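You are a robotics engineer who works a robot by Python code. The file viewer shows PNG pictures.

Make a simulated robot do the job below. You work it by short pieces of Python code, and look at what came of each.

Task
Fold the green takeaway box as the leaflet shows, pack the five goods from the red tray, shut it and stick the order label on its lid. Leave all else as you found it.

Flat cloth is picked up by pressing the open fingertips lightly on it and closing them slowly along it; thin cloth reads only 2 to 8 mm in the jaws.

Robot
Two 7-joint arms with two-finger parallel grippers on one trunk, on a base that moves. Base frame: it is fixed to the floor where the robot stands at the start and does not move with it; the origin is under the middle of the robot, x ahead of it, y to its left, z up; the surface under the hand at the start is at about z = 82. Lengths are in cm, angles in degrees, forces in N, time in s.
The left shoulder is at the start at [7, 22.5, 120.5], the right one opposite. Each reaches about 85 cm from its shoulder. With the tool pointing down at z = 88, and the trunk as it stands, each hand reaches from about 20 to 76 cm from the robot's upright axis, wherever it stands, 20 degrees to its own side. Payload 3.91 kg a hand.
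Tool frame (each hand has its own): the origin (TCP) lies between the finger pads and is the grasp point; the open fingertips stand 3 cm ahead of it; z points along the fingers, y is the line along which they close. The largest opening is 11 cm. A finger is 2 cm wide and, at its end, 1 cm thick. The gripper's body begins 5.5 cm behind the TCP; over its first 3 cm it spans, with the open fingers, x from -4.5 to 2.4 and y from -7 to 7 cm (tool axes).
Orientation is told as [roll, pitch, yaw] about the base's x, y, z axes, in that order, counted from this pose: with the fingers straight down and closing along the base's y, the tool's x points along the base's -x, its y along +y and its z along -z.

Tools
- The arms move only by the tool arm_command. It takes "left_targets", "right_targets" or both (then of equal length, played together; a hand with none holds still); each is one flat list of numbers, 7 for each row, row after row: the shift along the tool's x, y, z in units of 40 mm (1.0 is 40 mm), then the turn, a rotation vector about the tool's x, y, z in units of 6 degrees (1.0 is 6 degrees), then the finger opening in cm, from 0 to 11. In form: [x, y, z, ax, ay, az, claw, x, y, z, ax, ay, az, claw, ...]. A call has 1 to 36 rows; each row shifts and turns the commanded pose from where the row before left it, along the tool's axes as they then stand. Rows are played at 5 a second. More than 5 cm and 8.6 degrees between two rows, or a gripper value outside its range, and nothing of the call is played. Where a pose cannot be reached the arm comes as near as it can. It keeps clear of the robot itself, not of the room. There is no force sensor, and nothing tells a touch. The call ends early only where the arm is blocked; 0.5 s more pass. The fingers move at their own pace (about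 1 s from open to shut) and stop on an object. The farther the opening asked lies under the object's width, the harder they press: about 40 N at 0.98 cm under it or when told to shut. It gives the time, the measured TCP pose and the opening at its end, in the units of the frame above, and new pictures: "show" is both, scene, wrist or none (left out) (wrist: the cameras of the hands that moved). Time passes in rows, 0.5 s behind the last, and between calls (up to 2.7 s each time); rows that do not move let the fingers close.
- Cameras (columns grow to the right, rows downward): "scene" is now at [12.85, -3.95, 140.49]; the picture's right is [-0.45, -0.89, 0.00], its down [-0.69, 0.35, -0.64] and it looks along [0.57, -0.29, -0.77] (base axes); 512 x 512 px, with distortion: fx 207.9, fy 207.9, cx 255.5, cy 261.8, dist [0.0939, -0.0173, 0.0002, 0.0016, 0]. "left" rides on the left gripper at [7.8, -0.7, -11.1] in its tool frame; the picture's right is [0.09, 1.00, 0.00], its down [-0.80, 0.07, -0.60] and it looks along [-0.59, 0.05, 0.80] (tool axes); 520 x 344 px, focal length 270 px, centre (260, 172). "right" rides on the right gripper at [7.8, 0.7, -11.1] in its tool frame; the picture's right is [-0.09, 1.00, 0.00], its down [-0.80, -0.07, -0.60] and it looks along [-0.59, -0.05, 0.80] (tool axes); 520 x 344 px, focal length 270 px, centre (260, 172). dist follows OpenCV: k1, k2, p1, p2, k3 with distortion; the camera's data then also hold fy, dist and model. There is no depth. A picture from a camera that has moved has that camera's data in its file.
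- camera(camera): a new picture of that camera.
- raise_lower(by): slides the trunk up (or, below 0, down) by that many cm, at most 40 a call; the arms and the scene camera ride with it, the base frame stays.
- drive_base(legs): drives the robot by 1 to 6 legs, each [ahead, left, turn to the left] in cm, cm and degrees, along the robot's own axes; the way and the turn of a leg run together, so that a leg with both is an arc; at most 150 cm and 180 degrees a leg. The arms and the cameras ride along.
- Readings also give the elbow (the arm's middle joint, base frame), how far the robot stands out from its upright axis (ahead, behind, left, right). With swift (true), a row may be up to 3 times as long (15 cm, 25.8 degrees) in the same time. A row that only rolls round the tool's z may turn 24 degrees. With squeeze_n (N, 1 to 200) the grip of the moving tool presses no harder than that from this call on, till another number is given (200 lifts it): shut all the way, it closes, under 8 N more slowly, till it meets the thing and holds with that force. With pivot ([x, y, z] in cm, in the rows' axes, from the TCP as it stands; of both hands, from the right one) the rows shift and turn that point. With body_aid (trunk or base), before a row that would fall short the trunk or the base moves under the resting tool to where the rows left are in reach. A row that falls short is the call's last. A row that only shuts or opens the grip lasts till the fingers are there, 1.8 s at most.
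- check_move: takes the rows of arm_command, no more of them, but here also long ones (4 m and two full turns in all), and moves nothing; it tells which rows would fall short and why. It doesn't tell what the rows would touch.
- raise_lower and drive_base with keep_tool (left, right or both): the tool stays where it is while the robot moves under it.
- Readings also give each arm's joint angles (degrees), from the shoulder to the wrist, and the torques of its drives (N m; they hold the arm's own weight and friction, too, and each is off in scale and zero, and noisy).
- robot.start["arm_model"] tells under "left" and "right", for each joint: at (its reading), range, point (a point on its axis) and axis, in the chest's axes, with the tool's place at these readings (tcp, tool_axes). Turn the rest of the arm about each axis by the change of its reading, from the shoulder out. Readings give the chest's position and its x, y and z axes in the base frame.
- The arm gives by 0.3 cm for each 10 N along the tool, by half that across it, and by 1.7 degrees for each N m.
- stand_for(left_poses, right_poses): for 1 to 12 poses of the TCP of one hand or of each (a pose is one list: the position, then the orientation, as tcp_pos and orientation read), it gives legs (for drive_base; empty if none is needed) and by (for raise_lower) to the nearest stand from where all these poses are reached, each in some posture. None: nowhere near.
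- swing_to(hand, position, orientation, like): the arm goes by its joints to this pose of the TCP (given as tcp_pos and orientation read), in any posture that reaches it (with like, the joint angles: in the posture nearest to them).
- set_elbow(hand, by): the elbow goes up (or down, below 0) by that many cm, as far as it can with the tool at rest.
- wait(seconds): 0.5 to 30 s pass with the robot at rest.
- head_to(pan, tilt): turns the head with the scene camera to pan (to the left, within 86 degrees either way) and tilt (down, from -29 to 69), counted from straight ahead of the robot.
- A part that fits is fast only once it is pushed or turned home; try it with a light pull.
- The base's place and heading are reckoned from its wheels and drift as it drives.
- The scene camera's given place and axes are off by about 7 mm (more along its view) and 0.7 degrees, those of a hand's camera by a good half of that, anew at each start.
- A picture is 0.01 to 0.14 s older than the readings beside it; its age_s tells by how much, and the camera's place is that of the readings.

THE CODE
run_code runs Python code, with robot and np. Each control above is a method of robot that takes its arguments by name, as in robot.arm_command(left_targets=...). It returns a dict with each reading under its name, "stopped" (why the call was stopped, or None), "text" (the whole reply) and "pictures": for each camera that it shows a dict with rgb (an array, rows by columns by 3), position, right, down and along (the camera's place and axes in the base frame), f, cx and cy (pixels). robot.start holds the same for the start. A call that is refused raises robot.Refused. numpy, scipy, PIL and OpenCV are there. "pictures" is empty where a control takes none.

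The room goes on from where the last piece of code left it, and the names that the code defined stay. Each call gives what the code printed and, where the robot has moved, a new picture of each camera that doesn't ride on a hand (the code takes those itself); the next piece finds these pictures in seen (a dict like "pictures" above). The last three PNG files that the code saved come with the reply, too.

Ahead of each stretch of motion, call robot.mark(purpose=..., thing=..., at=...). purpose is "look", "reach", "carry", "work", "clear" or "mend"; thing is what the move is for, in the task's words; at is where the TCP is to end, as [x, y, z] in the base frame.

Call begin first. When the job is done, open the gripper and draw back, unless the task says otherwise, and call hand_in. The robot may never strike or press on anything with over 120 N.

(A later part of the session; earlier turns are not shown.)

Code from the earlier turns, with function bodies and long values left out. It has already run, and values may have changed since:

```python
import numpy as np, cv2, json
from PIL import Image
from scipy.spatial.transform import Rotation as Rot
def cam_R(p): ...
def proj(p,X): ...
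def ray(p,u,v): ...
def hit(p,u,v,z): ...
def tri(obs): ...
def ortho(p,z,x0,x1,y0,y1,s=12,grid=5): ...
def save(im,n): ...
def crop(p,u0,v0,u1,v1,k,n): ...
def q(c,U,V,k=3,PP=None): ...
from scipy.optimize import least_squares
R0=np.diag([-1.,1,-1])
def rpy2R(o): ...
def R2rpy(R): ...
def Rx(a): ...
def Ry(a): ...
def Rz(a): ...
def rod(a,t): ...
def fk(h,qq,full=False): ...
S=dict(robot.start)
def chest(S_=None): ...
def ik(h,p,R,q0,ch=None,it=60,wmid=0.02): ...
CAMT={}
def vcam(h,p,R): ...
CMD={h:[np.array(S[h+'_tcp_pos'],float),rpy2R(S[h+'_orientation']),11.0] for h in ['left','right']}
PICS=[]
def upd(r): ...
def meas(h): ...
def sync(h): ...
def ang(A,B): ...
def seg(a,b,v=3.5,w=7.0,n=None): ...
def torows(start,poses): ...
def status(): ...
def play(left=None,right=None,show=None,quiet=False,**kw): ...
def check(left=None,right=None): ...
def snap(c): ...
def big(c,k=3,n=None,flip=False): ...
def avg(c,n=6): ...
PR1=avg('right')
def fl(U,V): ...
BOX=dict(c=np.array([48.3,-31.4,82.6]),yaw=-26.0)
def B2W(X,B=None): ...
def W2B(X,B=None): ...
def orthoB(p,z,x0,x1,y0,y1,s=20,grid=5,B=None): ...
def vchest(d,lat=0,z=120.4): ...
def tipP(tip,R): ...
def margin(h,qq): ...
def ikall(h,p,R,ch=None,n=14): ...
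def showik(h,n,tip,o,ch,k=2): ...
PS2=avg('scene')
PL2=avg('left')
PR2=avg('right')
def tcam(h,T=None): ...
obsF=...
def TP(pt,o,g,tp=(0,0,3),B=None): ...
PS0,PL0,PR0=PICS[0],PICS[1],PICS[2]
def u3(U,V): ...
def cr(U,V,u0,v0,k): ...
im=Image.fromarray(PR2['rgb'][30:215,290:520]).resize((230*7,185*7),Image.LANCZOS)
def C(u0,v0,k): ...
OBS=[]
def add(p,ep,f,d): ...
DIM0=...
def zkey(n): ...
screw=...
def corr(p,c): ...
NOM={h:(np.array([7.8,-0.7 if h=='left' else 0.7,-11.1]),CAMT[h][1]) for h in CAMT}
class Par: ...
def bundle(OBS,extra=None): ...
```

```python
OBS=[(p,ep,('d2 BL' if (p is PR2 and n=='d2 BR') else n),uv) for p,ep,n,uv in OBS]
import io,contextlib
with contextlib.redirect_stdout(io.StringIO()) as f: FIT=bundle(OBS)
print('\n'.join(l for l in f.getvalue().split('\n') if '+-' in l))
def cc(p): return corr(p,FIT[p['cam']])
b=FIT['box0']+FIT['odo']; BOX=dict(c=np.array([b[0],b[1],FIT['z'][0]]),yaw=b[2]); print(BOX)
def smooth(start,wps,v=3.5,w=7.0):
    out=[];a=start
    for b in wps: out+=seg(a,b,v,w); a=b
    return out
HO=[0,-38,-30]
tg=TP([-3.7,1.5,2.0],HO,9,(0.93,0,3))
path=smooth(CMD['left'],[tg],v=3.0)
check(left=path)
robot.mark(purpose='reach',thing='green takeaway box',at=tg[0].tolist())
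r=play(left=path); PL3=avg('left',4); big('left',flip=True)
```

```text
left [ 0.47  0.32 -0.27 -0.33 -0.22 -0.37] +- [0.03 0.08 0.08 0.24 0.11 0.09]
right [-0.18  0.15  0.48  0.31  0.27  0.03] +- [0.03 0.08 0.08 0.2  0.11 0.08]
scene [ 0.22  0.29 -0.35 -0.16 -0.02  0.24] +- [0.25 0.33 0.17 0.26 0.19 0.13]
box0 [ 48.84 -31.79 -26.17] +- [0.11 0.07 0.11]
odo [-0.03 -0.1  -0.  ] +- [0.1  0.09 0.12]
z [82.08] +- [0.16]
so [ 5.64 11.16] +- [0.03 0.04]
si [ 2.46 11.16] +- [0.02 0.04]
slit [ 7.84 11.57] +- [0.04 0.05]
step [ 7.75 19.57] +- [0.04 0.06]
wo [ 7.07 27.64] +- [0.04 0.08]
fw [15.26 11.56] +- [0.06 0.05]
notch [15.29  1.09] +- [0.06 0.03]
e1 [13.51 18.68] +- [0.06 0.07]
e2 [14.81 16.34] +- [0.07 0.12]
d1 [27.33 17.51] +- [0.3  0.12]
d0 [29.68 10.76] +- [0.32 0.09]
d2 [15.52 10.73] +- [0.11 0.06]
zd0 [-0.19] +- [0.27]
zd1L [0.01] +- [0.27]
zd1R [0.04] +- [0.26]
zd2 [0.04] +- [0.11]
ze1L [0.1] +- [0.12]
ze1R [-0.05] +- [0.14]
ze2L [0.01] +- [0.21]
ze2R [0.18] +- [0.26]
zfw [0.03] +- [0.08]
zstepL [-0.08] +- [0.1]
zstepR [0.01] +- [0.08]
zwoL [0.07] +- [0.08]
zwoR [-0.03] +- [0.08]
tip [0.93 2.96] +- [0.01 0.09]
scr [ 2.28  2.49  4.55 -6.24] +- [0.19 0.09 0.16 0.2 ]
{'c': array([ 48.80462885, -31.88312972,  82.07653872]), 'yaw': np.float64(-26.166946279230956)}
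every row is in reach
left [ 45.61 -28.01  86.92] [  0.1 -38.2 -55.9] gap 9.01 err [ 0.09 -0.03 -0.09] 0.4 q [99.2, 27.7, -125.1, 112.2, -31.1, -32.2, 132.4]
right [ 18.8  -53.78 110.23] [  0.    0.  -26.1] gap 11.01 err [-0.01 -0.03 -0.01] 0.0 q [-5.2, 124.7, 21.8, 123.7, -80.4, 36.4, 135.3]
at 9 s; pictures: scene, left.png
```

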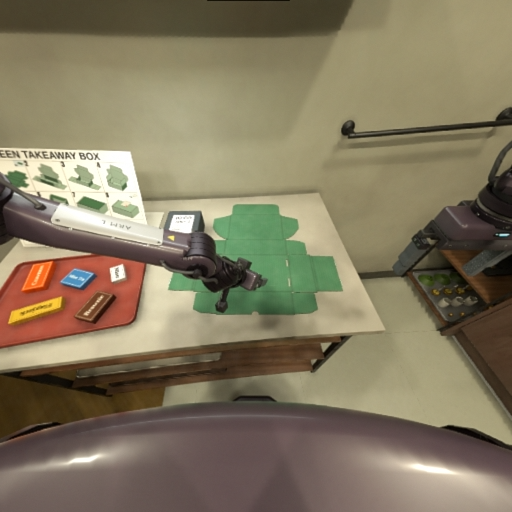

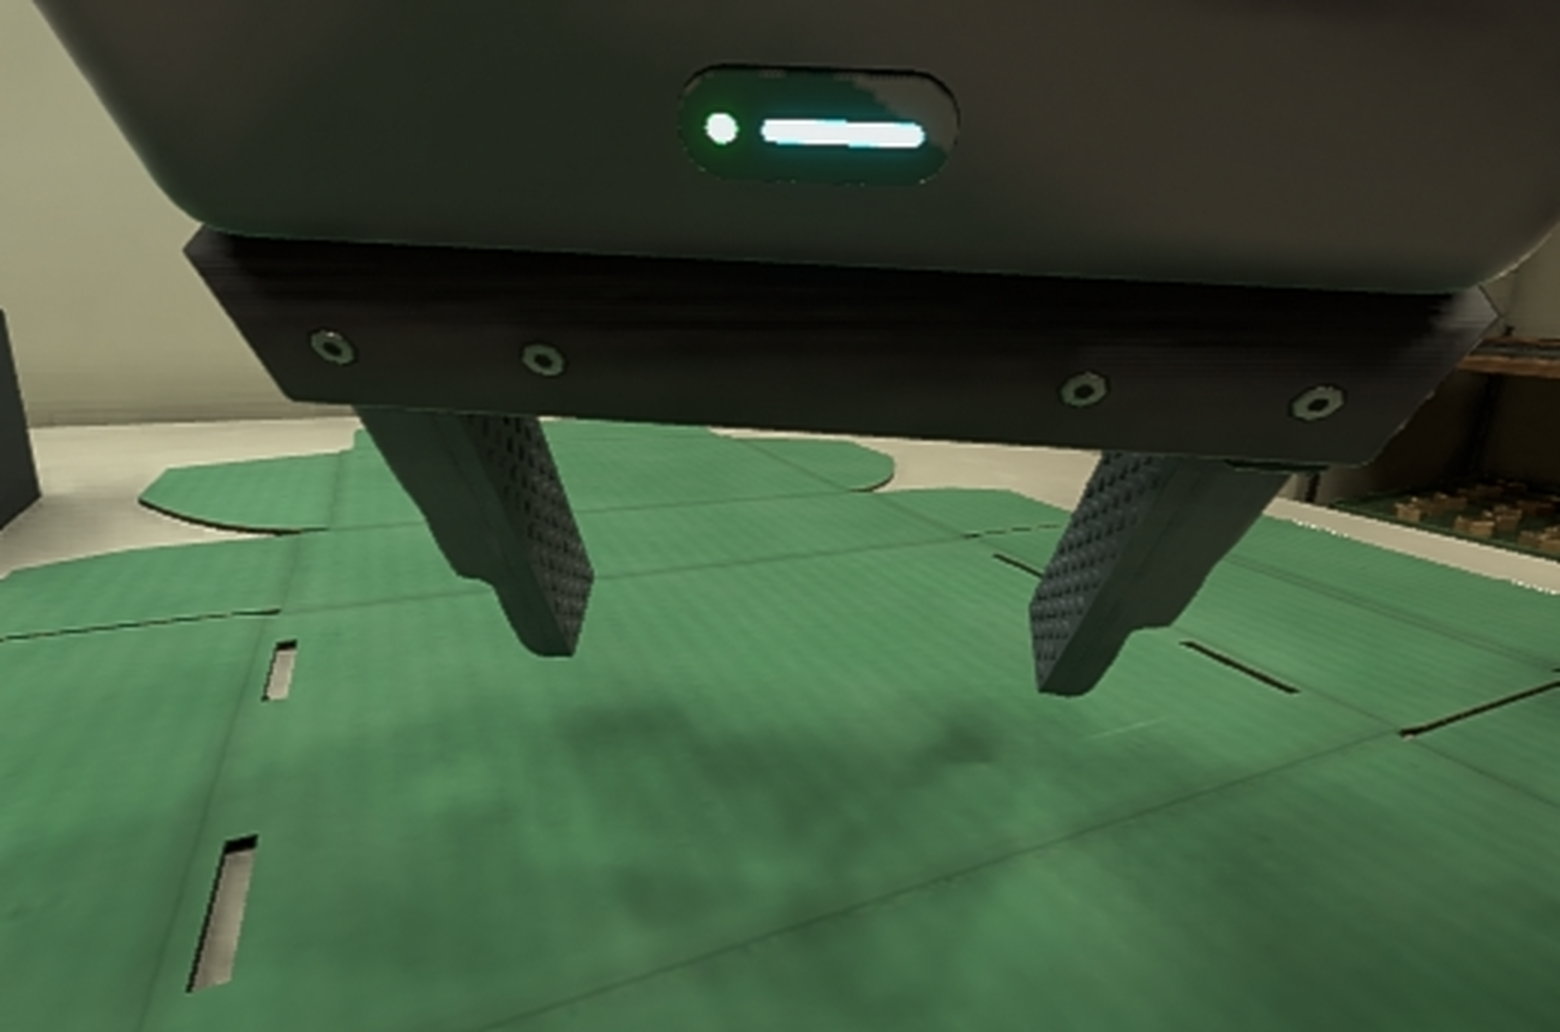

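```python
add(PL3,1,fl,{'so FL':(209.5,986.5),'si FL':(241.5,837.5),'si BL':(275,698.5),'so BL':(286.5,642),'slit BL':(279,610),'slit FR':(1402,733),'si FR':(1184,644),'so FR':(1296,691),'so BR':(995,555),'slit BR':(966,536),'d1 BL':(165,469),'d1 BR':(856,442),'d2 BL':(325,528)})
with contextlib.redirect_stdout(io.StringIO()) as f: FIT=bundle(OBS)
print('\n'.join(l for l in f.getvalue().split('\n') if 'screw' not in l and '(' not in l))
print(np.round(FIT[id(PL3)],2))
b=FIT['box0']+FIT['odo']; BOX=dict(c=np.array([b[0],b[1],FIT['z'][0]]),yaw=b[2]); print(BOX)
def toolpt(h,tp,cmd=False):
    p,R=(CMD[h][:2] if cmd else meas(h)); return W2B(p+R@np.array(tp,float))
print(toolpt('left',(0.93,4.5,2.96)),toolpt('left',(0.93,-4.5,2.96)), S['left_joint torques'])
ps=avg('scene'); 
for uv in [(384,330),(170,349),(300,337)]: print(np.round(W2B(hit(cc(ps),*uv,BOX['c'][2]-0.2)),2))
save(orthoB(cc(ps),-0.2,-27,45,-38,38),'o_s.png')
```

```text
left 1 d1 BR [2.7 0.3]
left [ 0.48  0.35 -0.36 -0.26 -0.15 -0.36] +- [0.02 0.07 0.08 0.11 0.1  0.07]
right [-0.18  0.18  0.4   0.38  0.29  0.02] +- [0.03 0.07 0.08 0.12 0.09 0.08]
scene [ 0.3   0.   -0.36 -0.01 -0.01  0.23] +- [0.23 0.3  0.16 0.24 0.19 0.12]
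box0 [ 48.82 -31.79 -26.2 ] +- [0.07 0.06 0.1 ]
odo [-0.06 -0.2   0.02] +- [0.07 0.07 0.1 ]
z [82.25] +- [0.1]
so [ 5.61 11.15] +- [0.02 0.03]
si [ 2.46 11.15] +- [0.02 0.03]
slit [ 7.81 11.55] +- [0.02 0.03]
step [ 7.74 19.54] +- [0.03 0.04]
wo [ 7.06 27.6 ] +- [0.03 0.05]
fw [15.23 11.54] +- [0.04 0.04]
notch [15.26  1.09] +- [0.04 0.03]
e1 [13.48 18.65] +- [0.05 0.06]
e2 [14.78 16.3 ] +- [0.05 0.11]
d1 [27.17 17.55] +- [0.19 0.07]
d0 [29.58 10.78] +- [0.25 0.07]
d2 [15.51 10.75] +- [0.09 0.04]
zd0 [-0.28] +- [0.16]
zd1L [-0.] +- [0.09]
zd1R [-0.07] +- [0.1]
zd2 [0.05] +- [0.06]
ze1L [0.09] +- [0.12]
ze1R [-0.02] +- [0.13]
ze2L [0.01] +- [0.2]
ze2R [0.17] +- [0.25]
zfw [0.02] +- [0.07]
zstepL [-0.1] +- [0.1]
zstepR [0.03] +- [0.08]
zwoL [0.06] +- [0.07]
zwoR [-0.02] +- [0.08]
tip [0.93 2.88] +- [0.01 0.1 ]
scr [ 2.27  2.5   4.56 -6.32] +- [0.17 0.08 0.15 0.2 ]

[ 0.05  0.01 -0.01  0.04 -0.04  0.01]
{'c': array([ 48.76447427, -31.99627301,  82.24845655]), 'yaw': np.float64(-26.17330351753156)}
[-1.40467035  5.5555571   1.77646288] [-5.85899808 -2.26485287  1.76411868] [15.65, -0.31, 9.38, -0.37, 0.95, -0.23, -0.07]
[-19.15 -35.46  -0.2 ]
[-24.69  22.33  -0.2 ]
[-21.65 -12.36  -0.2 ]
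at 9 s; pictures: o_s.png
```

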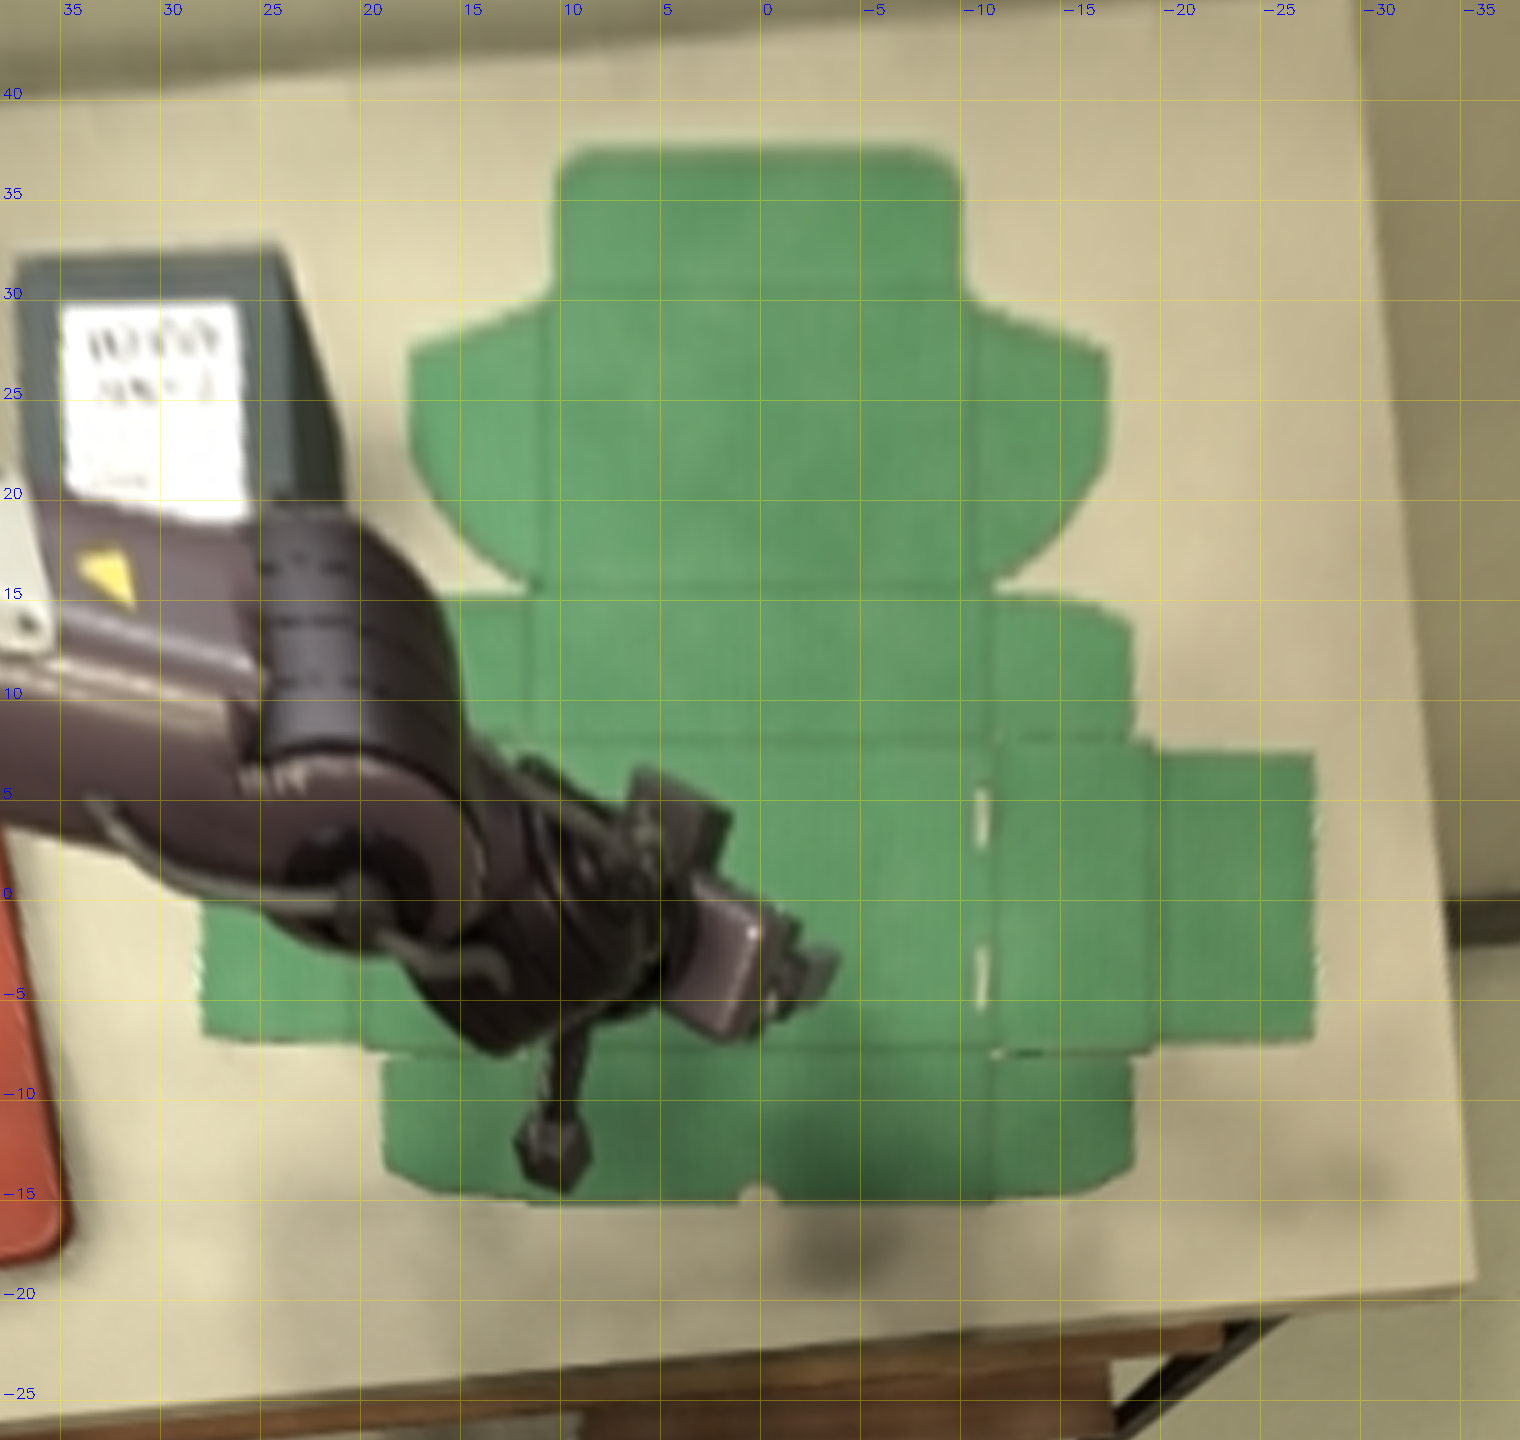

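```python
def shift(h,dB,g=None,base=None):
    b=base or CMD[h]; return [b[0]+Rz(BOX['yaw'])@np.array(dB,float),b[1].copy(),b[2] if g is None else g]
tg=shift('left',[0,0,-2.08])
robot.mark(purpose='work',thing='green takeaway box',at=tg[0].tolist())
t0_=np.array(S['left_joint torques'])
r=play(left=[shift('left',[0,0,-1.0]),shift('left',[0,0,-1.6]),shift('left',[0,0,-1.9]),tg])
print(toolpt('left',(0.93,4.5,2.96)),toolpt('left',(0.93,-4.5,2.96)), np.round(np.array(S['left_joint torques'])-t0_,2))
def wrench(h,dt):
    c,A=chest(); pp,RR,ps,axs=fk(h,S[h+'_joint angles'],True)
    J=(np.cross(axs,pp-ps)/100)@A.T@Rz(BOX['yaw'])
    return np.round(np.linalg.lstsq(J,-np.array(dt),rcond=None)[0],1)
print('force on the tool',wrench('left',np.array(S['left_joint torques'])-t0_))
PL4=avg('left',4); big('left',flip=True)
```

```text
left [ 45.69 -28.17  85.29] [  0.1 -38.6 -55.9] gap 9.0 err [ 0.17 -0.19  0.36] 0.7 q [95.4, 28.3, -124.0, 110.6, -29.5, -33.8, 129.0]
right [ 18.78 -53.75 110.25] [  0.    0.  -26.1] gap 11.01 err [-0.03  0.    0.01] 0.0 q [-5.2, 125.0, 22.0, 123.4, -80.6, 36.8, 135.1]
[-1.24477085  5.43724106  0.15417639] [-5.69902395 -2.38321152  0.1419003 ] [-3.59 -1.43 -2.01 -0.04 -0.43  0.42  0.  ]
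force on the tool [-2.2  4.1 10. ]
at 10 s; pictures: scene, left.png
```

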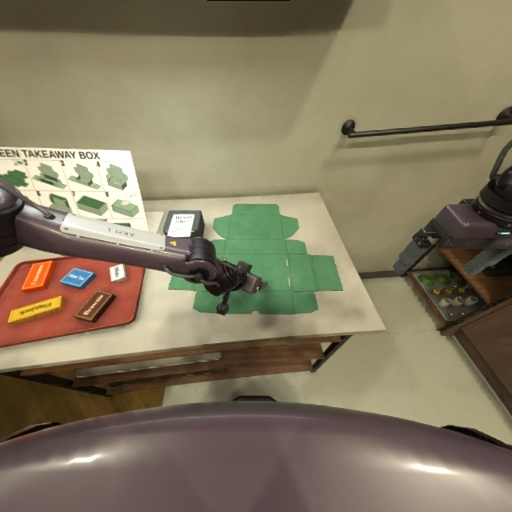

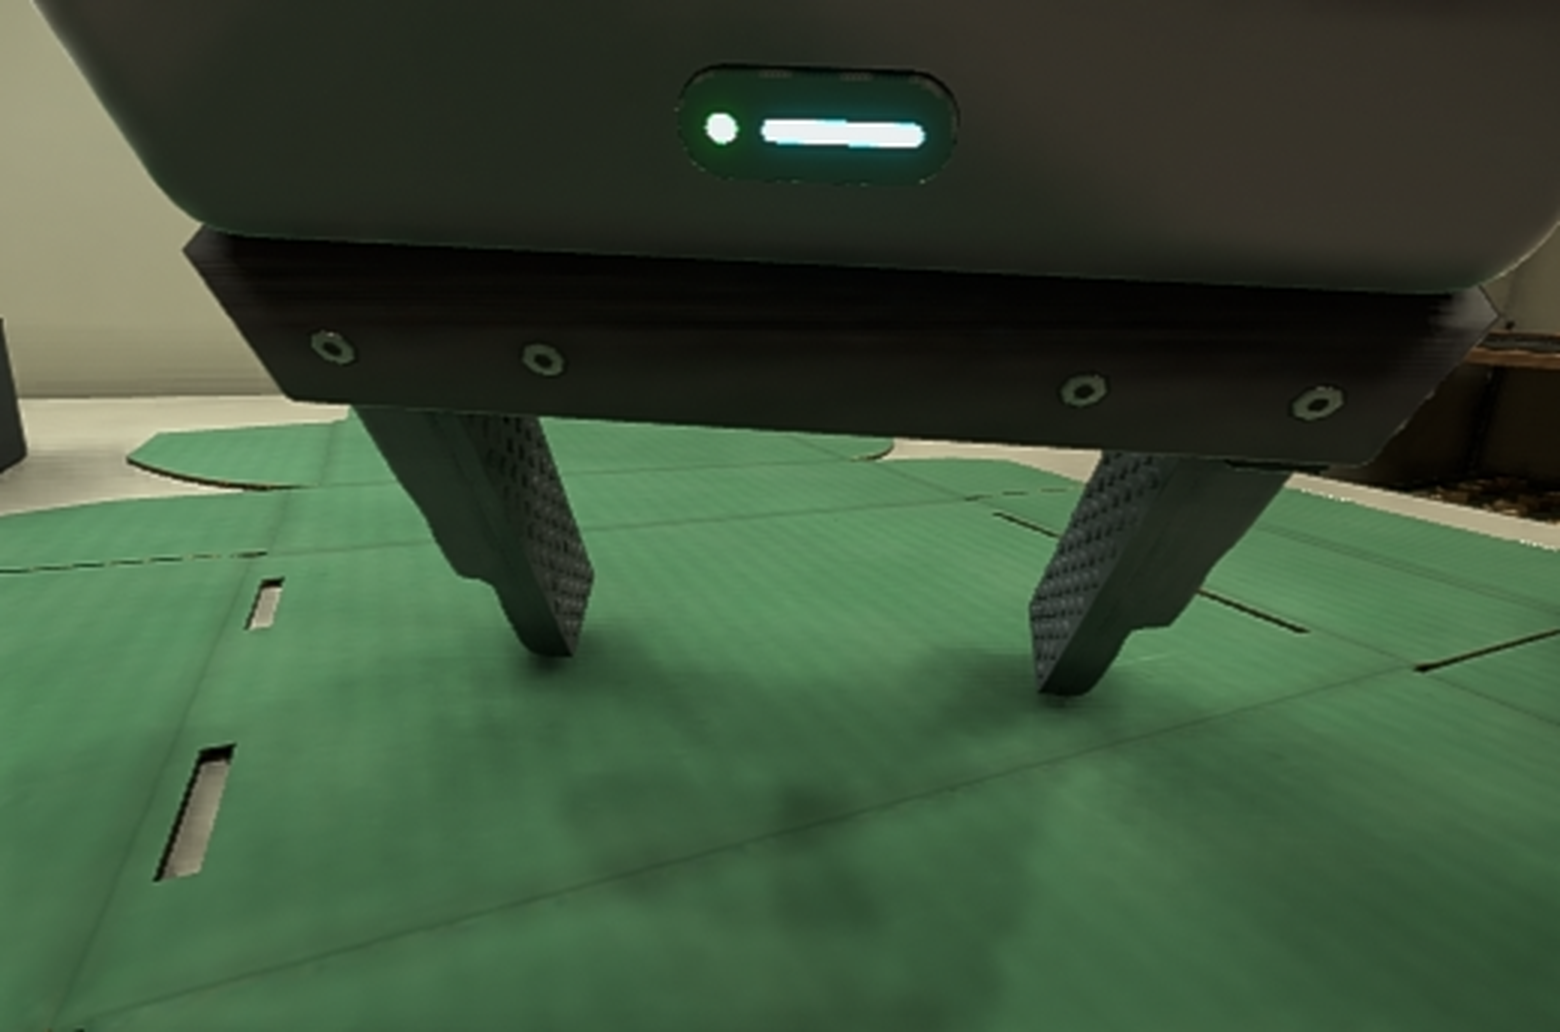

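```python
def ease(n): 
    t=np.arange(1,n+1)/n; return 0.5*t+0.5*(3*t*t-2*t**3)
path=[shift('left',[-10*t,0,0.05*t]) for t in ease(9)]
check(left=path)
robot.mark(purpose='work',thing='green takeaway box',at=path[-1][0].tolist())
r=play(left=path)
print(toolpt('left',(0.93,4.5,2.96)),toolpt('left',(0.93,-4.5,2.96)),'force',wrench('left',np.array(S['left_joint torques'])-t0_))
PL5=avg('left',4); big('left',flip=True); ps=avg('scene',4)
save(orthoB(cc(ps),0,-30,40,-38,38),'o_s.png')
```

```text
every row is in reach
left [ 36.67 -23.7   85.36] [ -0.  -38.7 -55.9] gap 9.0 err [ 0.12 -0.13  0.38] 0.7 q [92.3, 29.6, -124.5, 125.9, -33.6, -49.1, 135.7]
right [ 18.79 -53.77 110.24] [  0.    0.  -26.1] gap 11.01 err [-0.02 -0.02  0.  ] 0.0 q [-5.3, 124.8, 21.8, 123.6, -80.4, 36.4, 135.3]
[-11.30547491   5.46087895   0.21999377] [-15.76824503  -2.35472614   0.21999377] force [6.9 1.4 8.5]
at 12 s; pictures: scene, left.png, o_s.png
```

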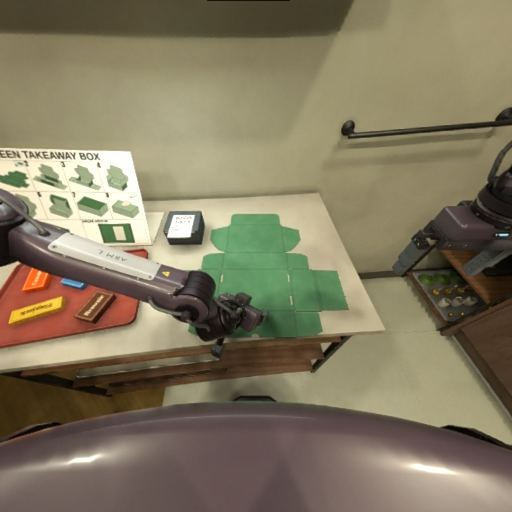

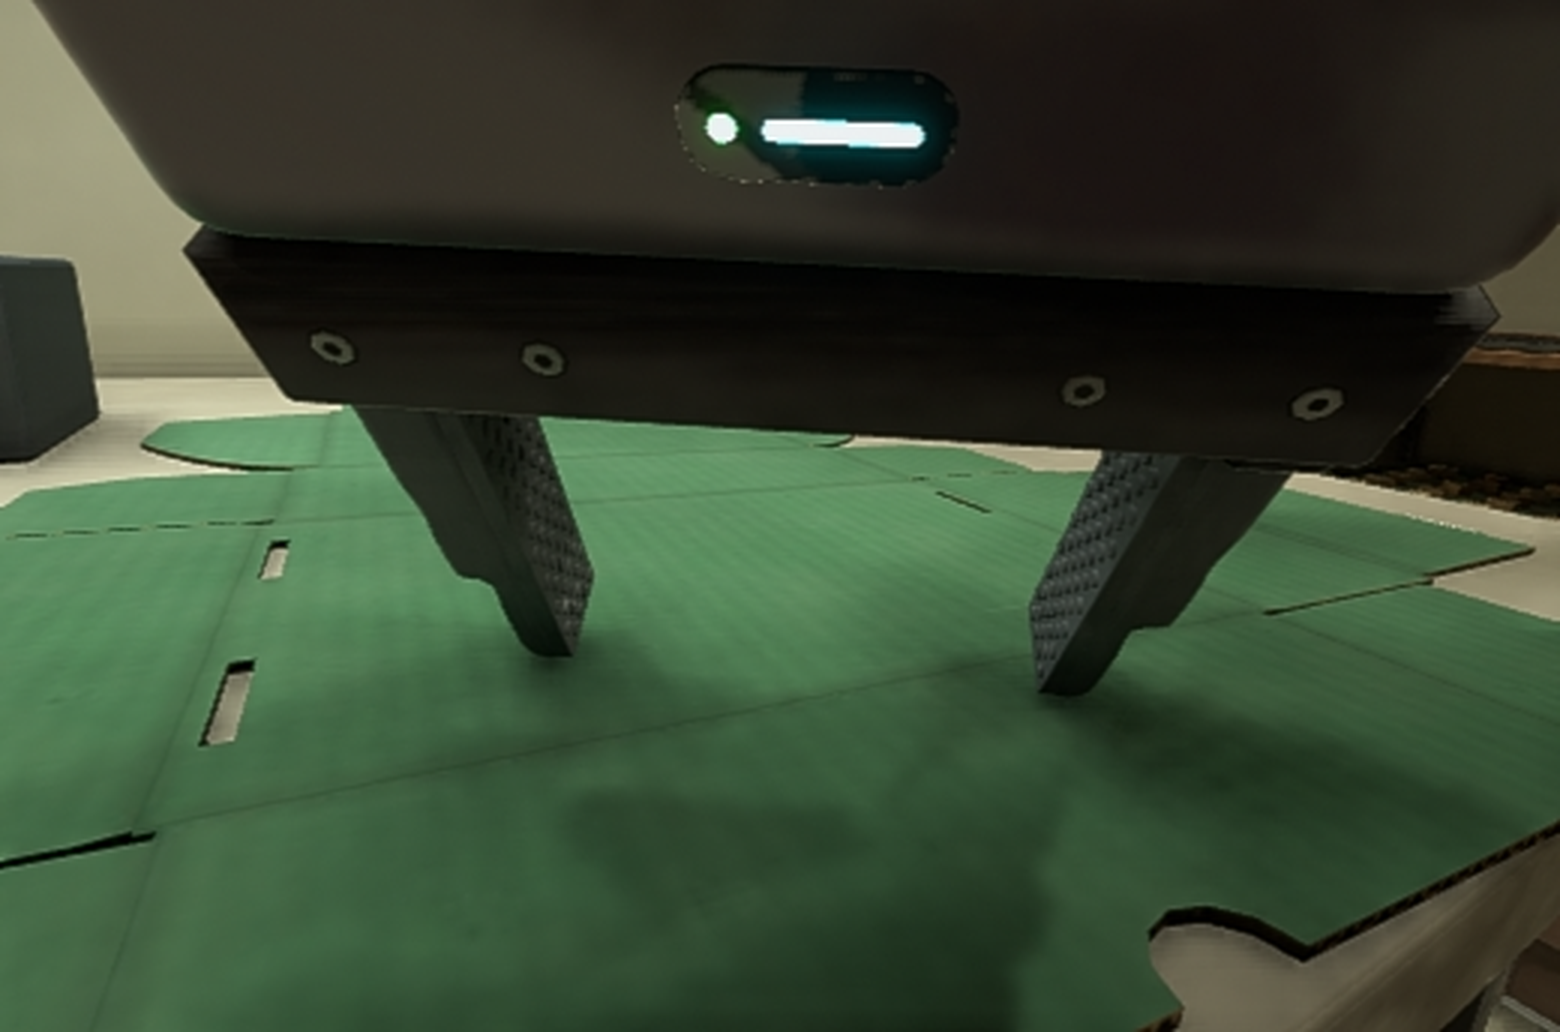

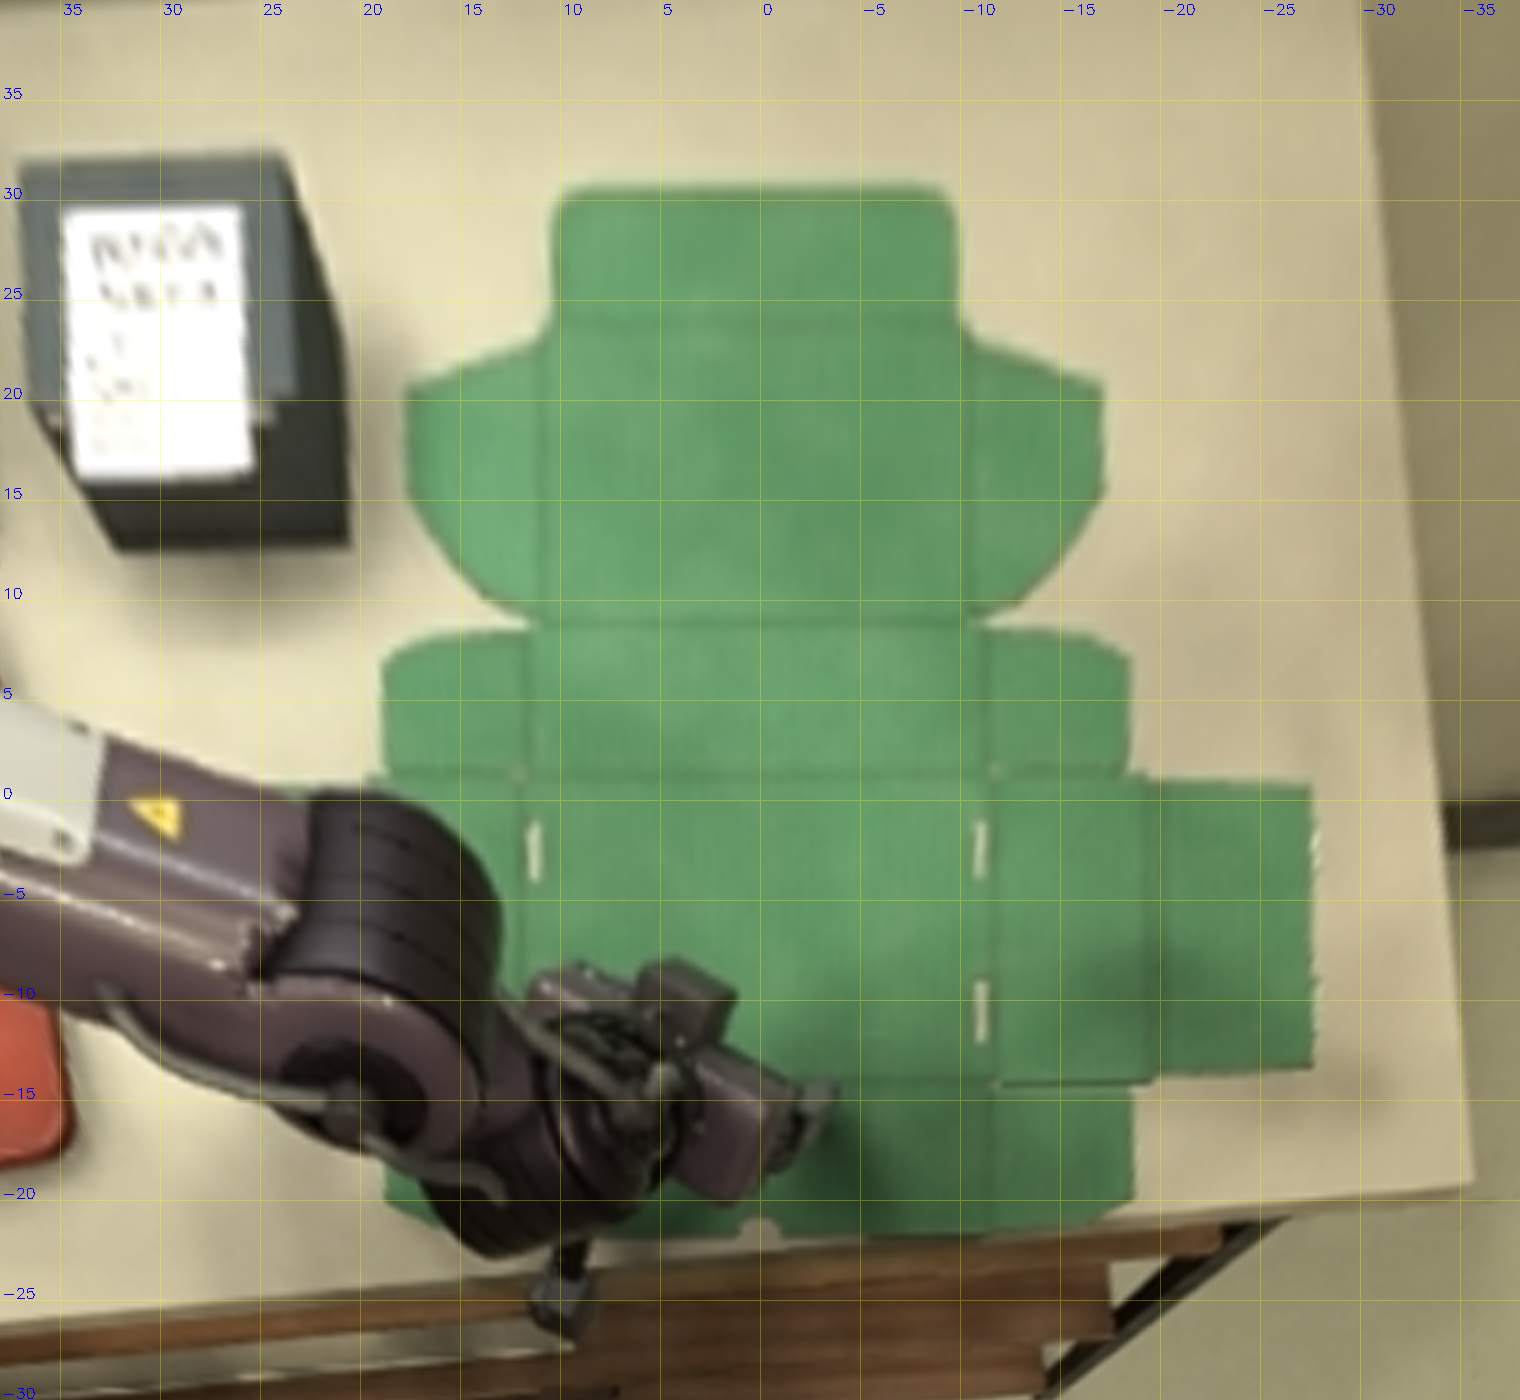

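```python
path=[shift('left',[-3.8*t,0,-0.08]) for t in ease(7)]
robot.mark(purpose='work',thing='green takeaway box',at=path[-1][0].tolist())
r=play(left=path)
print(toolpt('left',(0.93,4.5,2.96)),toolpt('left',(0.93,-4.5,2.96)),'force',wrench('left',np.array(S['left_joint torques'])-t0_))
PL6=avg('left',4); big('left',flip=True); ps=avg('scene',4)
save(orthoB(cc(ps),0,-30,30,-38,38),'o_s.png')
```

```text
left [ 33.27 -22.16  85.28] [  0.2 -39.  -55.8] gap 9.0 err [ 0.13 -0.27  0.38] 1.1 q [90.5, 28.3, -124.6, 130.6, -37.0, -55.5, 140.5]
right [ 18.79 -53.77 110.23] [  0.    0.  -26.1] gap 11.01 err [-0.02 -0.02 -0.01] 0.0 q [-5.3, 124.8, 21.9, 123.6, -80.4, 36.5, 135.3]
[-15.03234064   5.35524283   0.15814481] [-19.46425013  -2.47786524   0.1337301 ] force [11.   0.5 14.1]
at 14 s; pictures: scene, left.png, o_s.png
```

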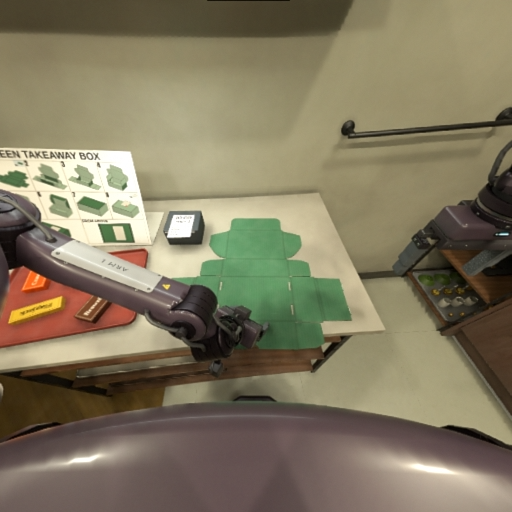

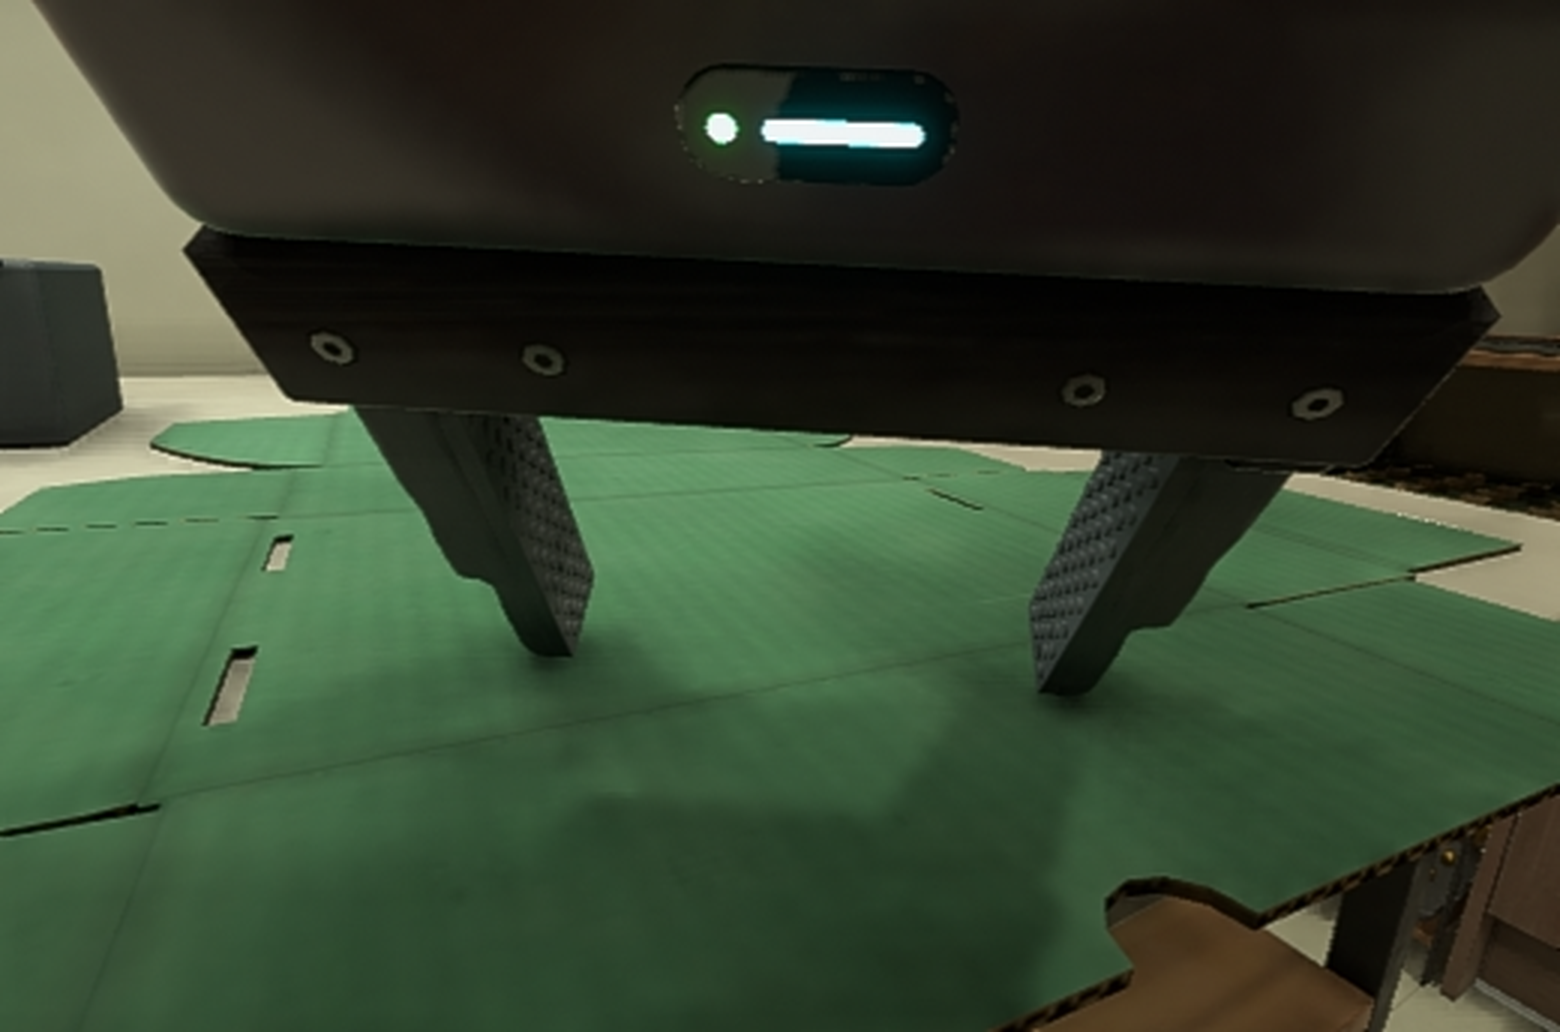

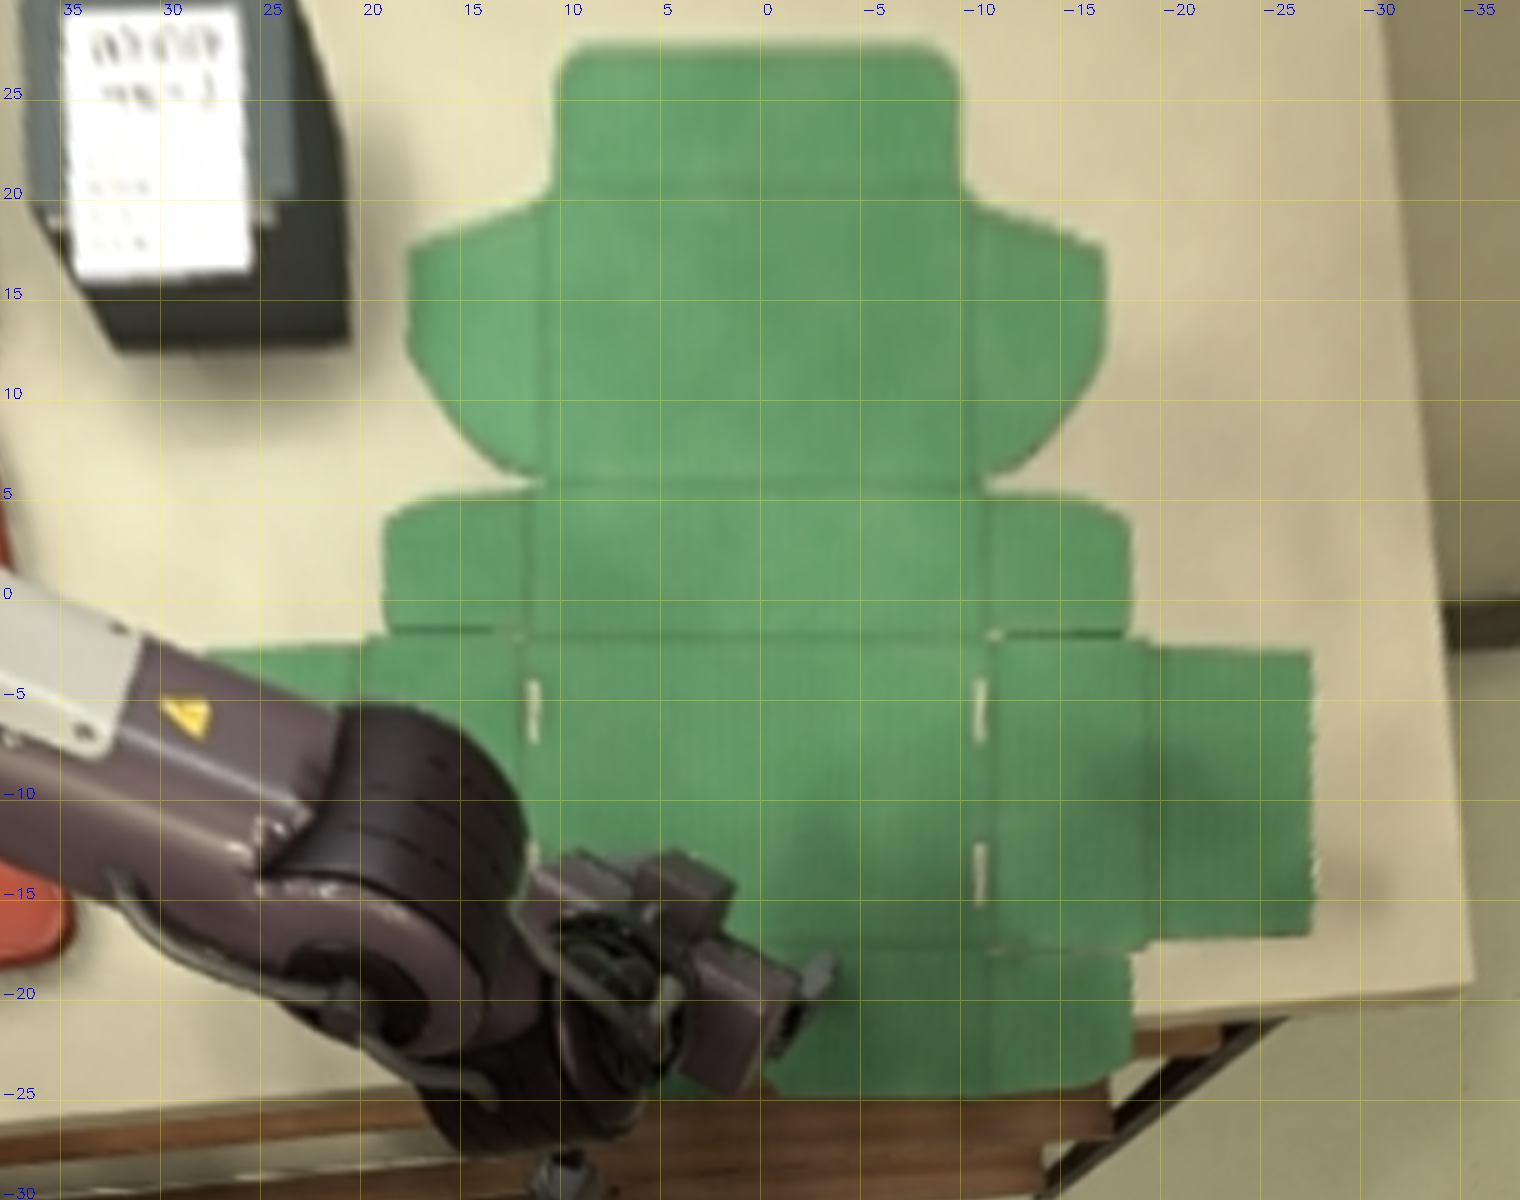

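```python
TAB=dict(c=BOX['c'].copy(),yaw=BOX['yaw'])
a_,b_=7.7,11.8
def mir(pl): return [(x,-y) for x,y in pl]
def mirx(pl): return [(-x,y) for x,y in pl]
earB=[(7.95,11.5),(7.95,18.3),(8.25,18.65),(13.48,18.65),(14.78,16.3),(15.1,11.5)]
dust=[(15.5,10.78),(16.6,13.0),(19.0,15.4),(22.3,17.55),(27.2,17.55),(29.6,10.78)]
ow=[(-7.74,b_),(-7.74,19.54),(7.74,19.54),(7.74,b_)]; st=[(-7.35,19.54),(-7.35,20.25),(7.35,20.25),(7.35,19.54)]
iw=[(-7.35,20.25),(-7.06,27.6),(-5.5,27.6),(-5.3,27.92),(-2.8,27.92),(-2.6,27.6),(2.6,27.6),(2.8,27.92),(5.3,27.92),(5.5,27.6),(7.06,27.6),(7.35,20.25)]
# name: parent, hinge point, axis (positive = folds up), outline in the flat blank
PAN={'bot':(None,None,None,[(-a_,-b_),(-a_,b_),(a_,b_),(a_,-b_)]),
'fw':('bot',(-a_,0),(0,1),[(-a_,-11.55),(-15.24,-11.55),(-15.24,-1.09),(-14.2,0),(-15.24,1.09),(-15.24,11.55),(-a_,11.55)]),
'bw':('bot',(a_,0),(0,-1),[(a_,-11.55),(15.4,-11.55),(15.4,11.55),(a_,11.55)]),
'lid':('bw',(15.4,0),(0,-1),[(15.4,-10.78),(30.4,-10.78),(30.4,10.78),(15.4,10.78)]),
'tuck':('lid',(30.4,0),(0,-1),[(30.4,-10.25),(35.5,-10.15),(36.8,-9.5),(37.3,-8.2),(37.3,8.2),(36.8,9.5),(35.5,10.15),(30.4,10.25)]),
'dL':('lid',(0,10.78),(1,0),dust),'dR':('lid',(0,-10.78),(-1,0),mir(dust)),
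'eBL':('bw',(0,11.5),(1,0),earB),'eBR':('bw',(0,-11.5),(-1,0),mir(earB)),
'eFL':('fw',(0,11.5),(1,0),mirx(earB)),'eFR':('fw',(0,-11.5),(-1,0),mir(mirx(earB))),
'oL':('bot',(0,b_),(1,0),ow),'sL':('oL',(0,19.54),(1,0),st),'iL':('sL',(0,20.25),(1,0),iw),
'oR':('bot',(0,-b_),(-1,0),mir(ow)),'sR':('oR',(0,-19.54),(-1,0),mir(st)),'iR':('sR',(0,-20.25),(-1,0),mir(iw))}
ANG={k:0. for k in PAN if k!='bot'}
def panT(n,A):
    par,hp,ax,_=PAN[n]
    if par is None: return np.eye(3),np.zeros(3)
    R,t=panT(par,A); hp=np.array([hp[0],hp[1],-0.1]); Ri=rod([ax[0],ax[1],0],np.radians(A[n]))
    return R@Ri,t+R@(hp-Ri@hp)
def panP(n,xy,A=None,z=-0.1):
    R,t=panT(n,A or ANG); xy=np.asarray(xy,float); return np.concatenate([xy,np.full(xy.shape[:-1]+(1,),z)],-1)@R.T+t
def overlay(p,k=3,A=None,B=None,n='ov.png',box=None,flip=False,raw=False):
    c=cc(p); rgb=p['rgb']; u0=v0=0
    if box: u0,v0,u1,v1=box; rgb=rgb[v0:v1,u0:u1]
    im=np.array(Image.fromarray(rgb).resize((rgb.shape[1]*k,rgb.shape[0]*k),Image.LANCZOS))
    if not raw:
        polys=[panP(nm,v[3],A) for nm,v in PAN.items()]+[panP('bot',[(sx*2.46,sy*10.9),(sx*5.61,sy*10.9),(sx*5.61,sy*11.4),(sx*2.46,sy*11.4)],A,0) for sx in(1,-1) for sy in(1,-1)]
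        for X in polys:
            X=np.vstack([X,X[:1]]); X=np.vstack([np.linspace(X[i],X[i+1],8) for i in range(len(X)-1)])
            uv=(proj(c,B2W(X,B))-[u0,v0]+.5)*k-.5
            for i in range(len(uv)-1):
                if np.abs(uv[i:i+2]).max()<5000: cv2.line(im,tuple(np.round(uv[i]*8).astype(int)),tuple(np.round(uv[i+1]*8).astype(int)),(255,0,255),1,cv2.LINE_AA,3)
    if flip: im=im[::-1,::-1]
    save(np.ascontiguousarray(im),n)
def fitbox(obs,free=(),pose=True,sig=0.6):
    # obs: (pic, panel, (x,y) in the flat blank, uv)
    x0=np.array([0,0,0]+[ANG[k] for k in free],float); cs={id(o[0]):cc(o[0]) for o in obs}
    def mk(x):
        B=dict(c=BOX['c']+Rz(BOX['yaw'])@[x[0],x[1],0],yaw=BOX['yaw']+x[2]); A=dict(ANG); A.update(zip(free,x[3:])); return B,A
    def res(x):
        B,A=mk(x); r=[(proj(cs[id(p)],B2W(panP(n,xy,A,0 if n=='bot' else -0.1),B))-uv)/sig for p,n,xy,uv in obs]
        return np.r_[np.ravel(r),x[:3]/(10 if pose else 0.001),(x[3:]-x0[3:])/200]
    so=least_squares(res,x0,loss='soft_l1',f_scale=2); B,A=mk(so.x)
    sd=np.sqrt(np.diag(np.linalg.inv(so.jac.T@so.jac)))
    print('shift',np.round(so.x[:3],2),{k:(round(A[k],1),round(s,1)) for k,s in zip(free,sd[3:])},'res',np.round(np.linalg.norm(res(so.x)[:2*len(obs)].reshape(-1,2),axis=1)*sig,1))
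    BOX.update(B); ANG.update(A)
def sl(n):
    k,s=n.split(); d=FIT[k]; return (d[0]*(1 if s[0]=='B' else -1),d[1]*(1 if s[1]=='L' else -1))
BOX['c']=B2W([-9.6,0.1,0])
fitbox([(PL6,'bot',sl(n),fl(*uv)) for n,uv in {'so FL':(219,723),'si FL':(243,648),'si BL':(274,570),'so BL':(283,537),'slit FL':(159,806),'slit BL':(277,517),'slit FR':(1248,606),'so BR':(930,490),'si BR':(981,508),'wo FR':(1520,546)}.items()])
overlay(PL6,flip=True)
def track(h,poses,q0,ch=None,v=True,wmid=0.1):
    qq=np.array(q0,float); out=[]
    for i,(p,R,g) in enumerate(poses):
        qq,e,a=ik(h,p,R,qq,ch,it=(60 if i==0 else 16),wmid=wmid); out.append((qq,e,a))
        if v: print(i,np.round(qq).astype(int),round(e,1),round(a,1),'m',round(margin(h,qq)))
    return out
def lidpose(th,phi,a,g,Y,lev=17.1,off=0.0,pit=0):
    R=Ry(-phi)@Rx(a)@Ry(pit)@R0
    pt=np.array([a_,0,-0.1])+Ry(-th)@np.array([lev,Y,off])
    return TP(pt,R,g,(0,-g/2,3.05))
for zc in [120.4,114]:
  for pit in [0,-12]:
    c,A=chest(); ch=(np.array([c[0],c[1],zc]),A); print(zc,pit)
    track('right',[lidpose(0,0,5,8,-19,off=3,pit=pit),lidpose(0,0,5,8,-17.5,pit=pit),lidpose(9,0,45,8,-16,pit=pit),lidpose(15,10,70,7,-12,pit=pit),lidpose(50,37,75,6,-12,pit=pit),lidpose(90,68,75,5,-12,pit=pit),lidpose(125,94,75,5,-12,pit=pit)],[90,10,-125,35,-60,55,125],ch)
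```

```text
shift [-0.08  0.06 -0.12] {} res [0.7 1.  0.6 0.7 0.2 0.3 1.4 0.7 1.2 0.6]
120.4 0
0 [  88   -5 -147   15  -57   58  132] 1.1 1.9 m 0
1 [  85   -6 -147   15  -52   56  136] 1.3 2.5 m 0
2 [  82   11 -126   16  -31   74  137] 0.0 0.0 m 14
3 [  74   18 -103   20  -26   77  125] 0.0 0.0 m 18
4 [ 66  49 -77  71 -30  53 101] 0.0 0.0 m 54
5 [ 48  72 -70 106  -7  42  83] 0.0 0.0 m 38
6 [ 33  81 -77 116  13  44  52] 0.0 0.0 m 28
120.4 -12
0 [ 86  13 -98  37 -69   4 117] 0.0 0.0 m 15
1 [ 83   9 -97  32 -66   3 115] 0.0 0.0 m 18
2 [ 76  26 -81  37 -60  31 109] 0.0 0.0 m 24
3 [ 64  30 -68  40 -48  48 104] 0.0 0.0 m 36
4 [ 42  48 -47  78 -36  41  93] 0.0 0.0 m 48
5 [ 15  63 -36 104 -11  44  74] 0.0 0.0 m 40
6 [  0  68 -41 109   5  55  45] 0.0 0.0 m 35
114 0
0 [  94   -6 -147   15  -66   61  125] 1.0 1.8 m 0
1 [  90   -8 -147   13  -62   60  128] 1.1 1.9 m 0
2 [  90   12 -124   20  -47   74  127] 0.0 0.0 m 18
3 [ 81  22 -96  27 -47  73 113] 0.0 0.0 m 25
4 [ 63  49 -60  73 -48  47  96] 0.0 0.0 m 36
5 [ 36  73 -44 110 -20  40  85] 0.0 0.0 m 34
6 [ 14  88 -50 124  11  42  58] 0.0 0.0 m 20
114 -12
0 [  95   14 -103   42  -72   10  121] 0.0 0.0 m 12
1 [  91   12 -102   40  -70    8  121] 0.0 0.0 m 14
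2 [ 83  31 -84  46 -61  32 117] 0.0 0.0 m 23
3 [ 67  37 -67  53 -46  44 114] 0.0 0.0 m 38
4 [ 49  54 -50  85 -30  40 105] 0.0 0.0 m 54
5 [ 23  71 -42 111  -2  41  87] 0.0 0.0 m 33
6 [  7  79 -48 118  18  50  57] 0.0 0.0 m 26
at 14 s; pictures: ov.png
```

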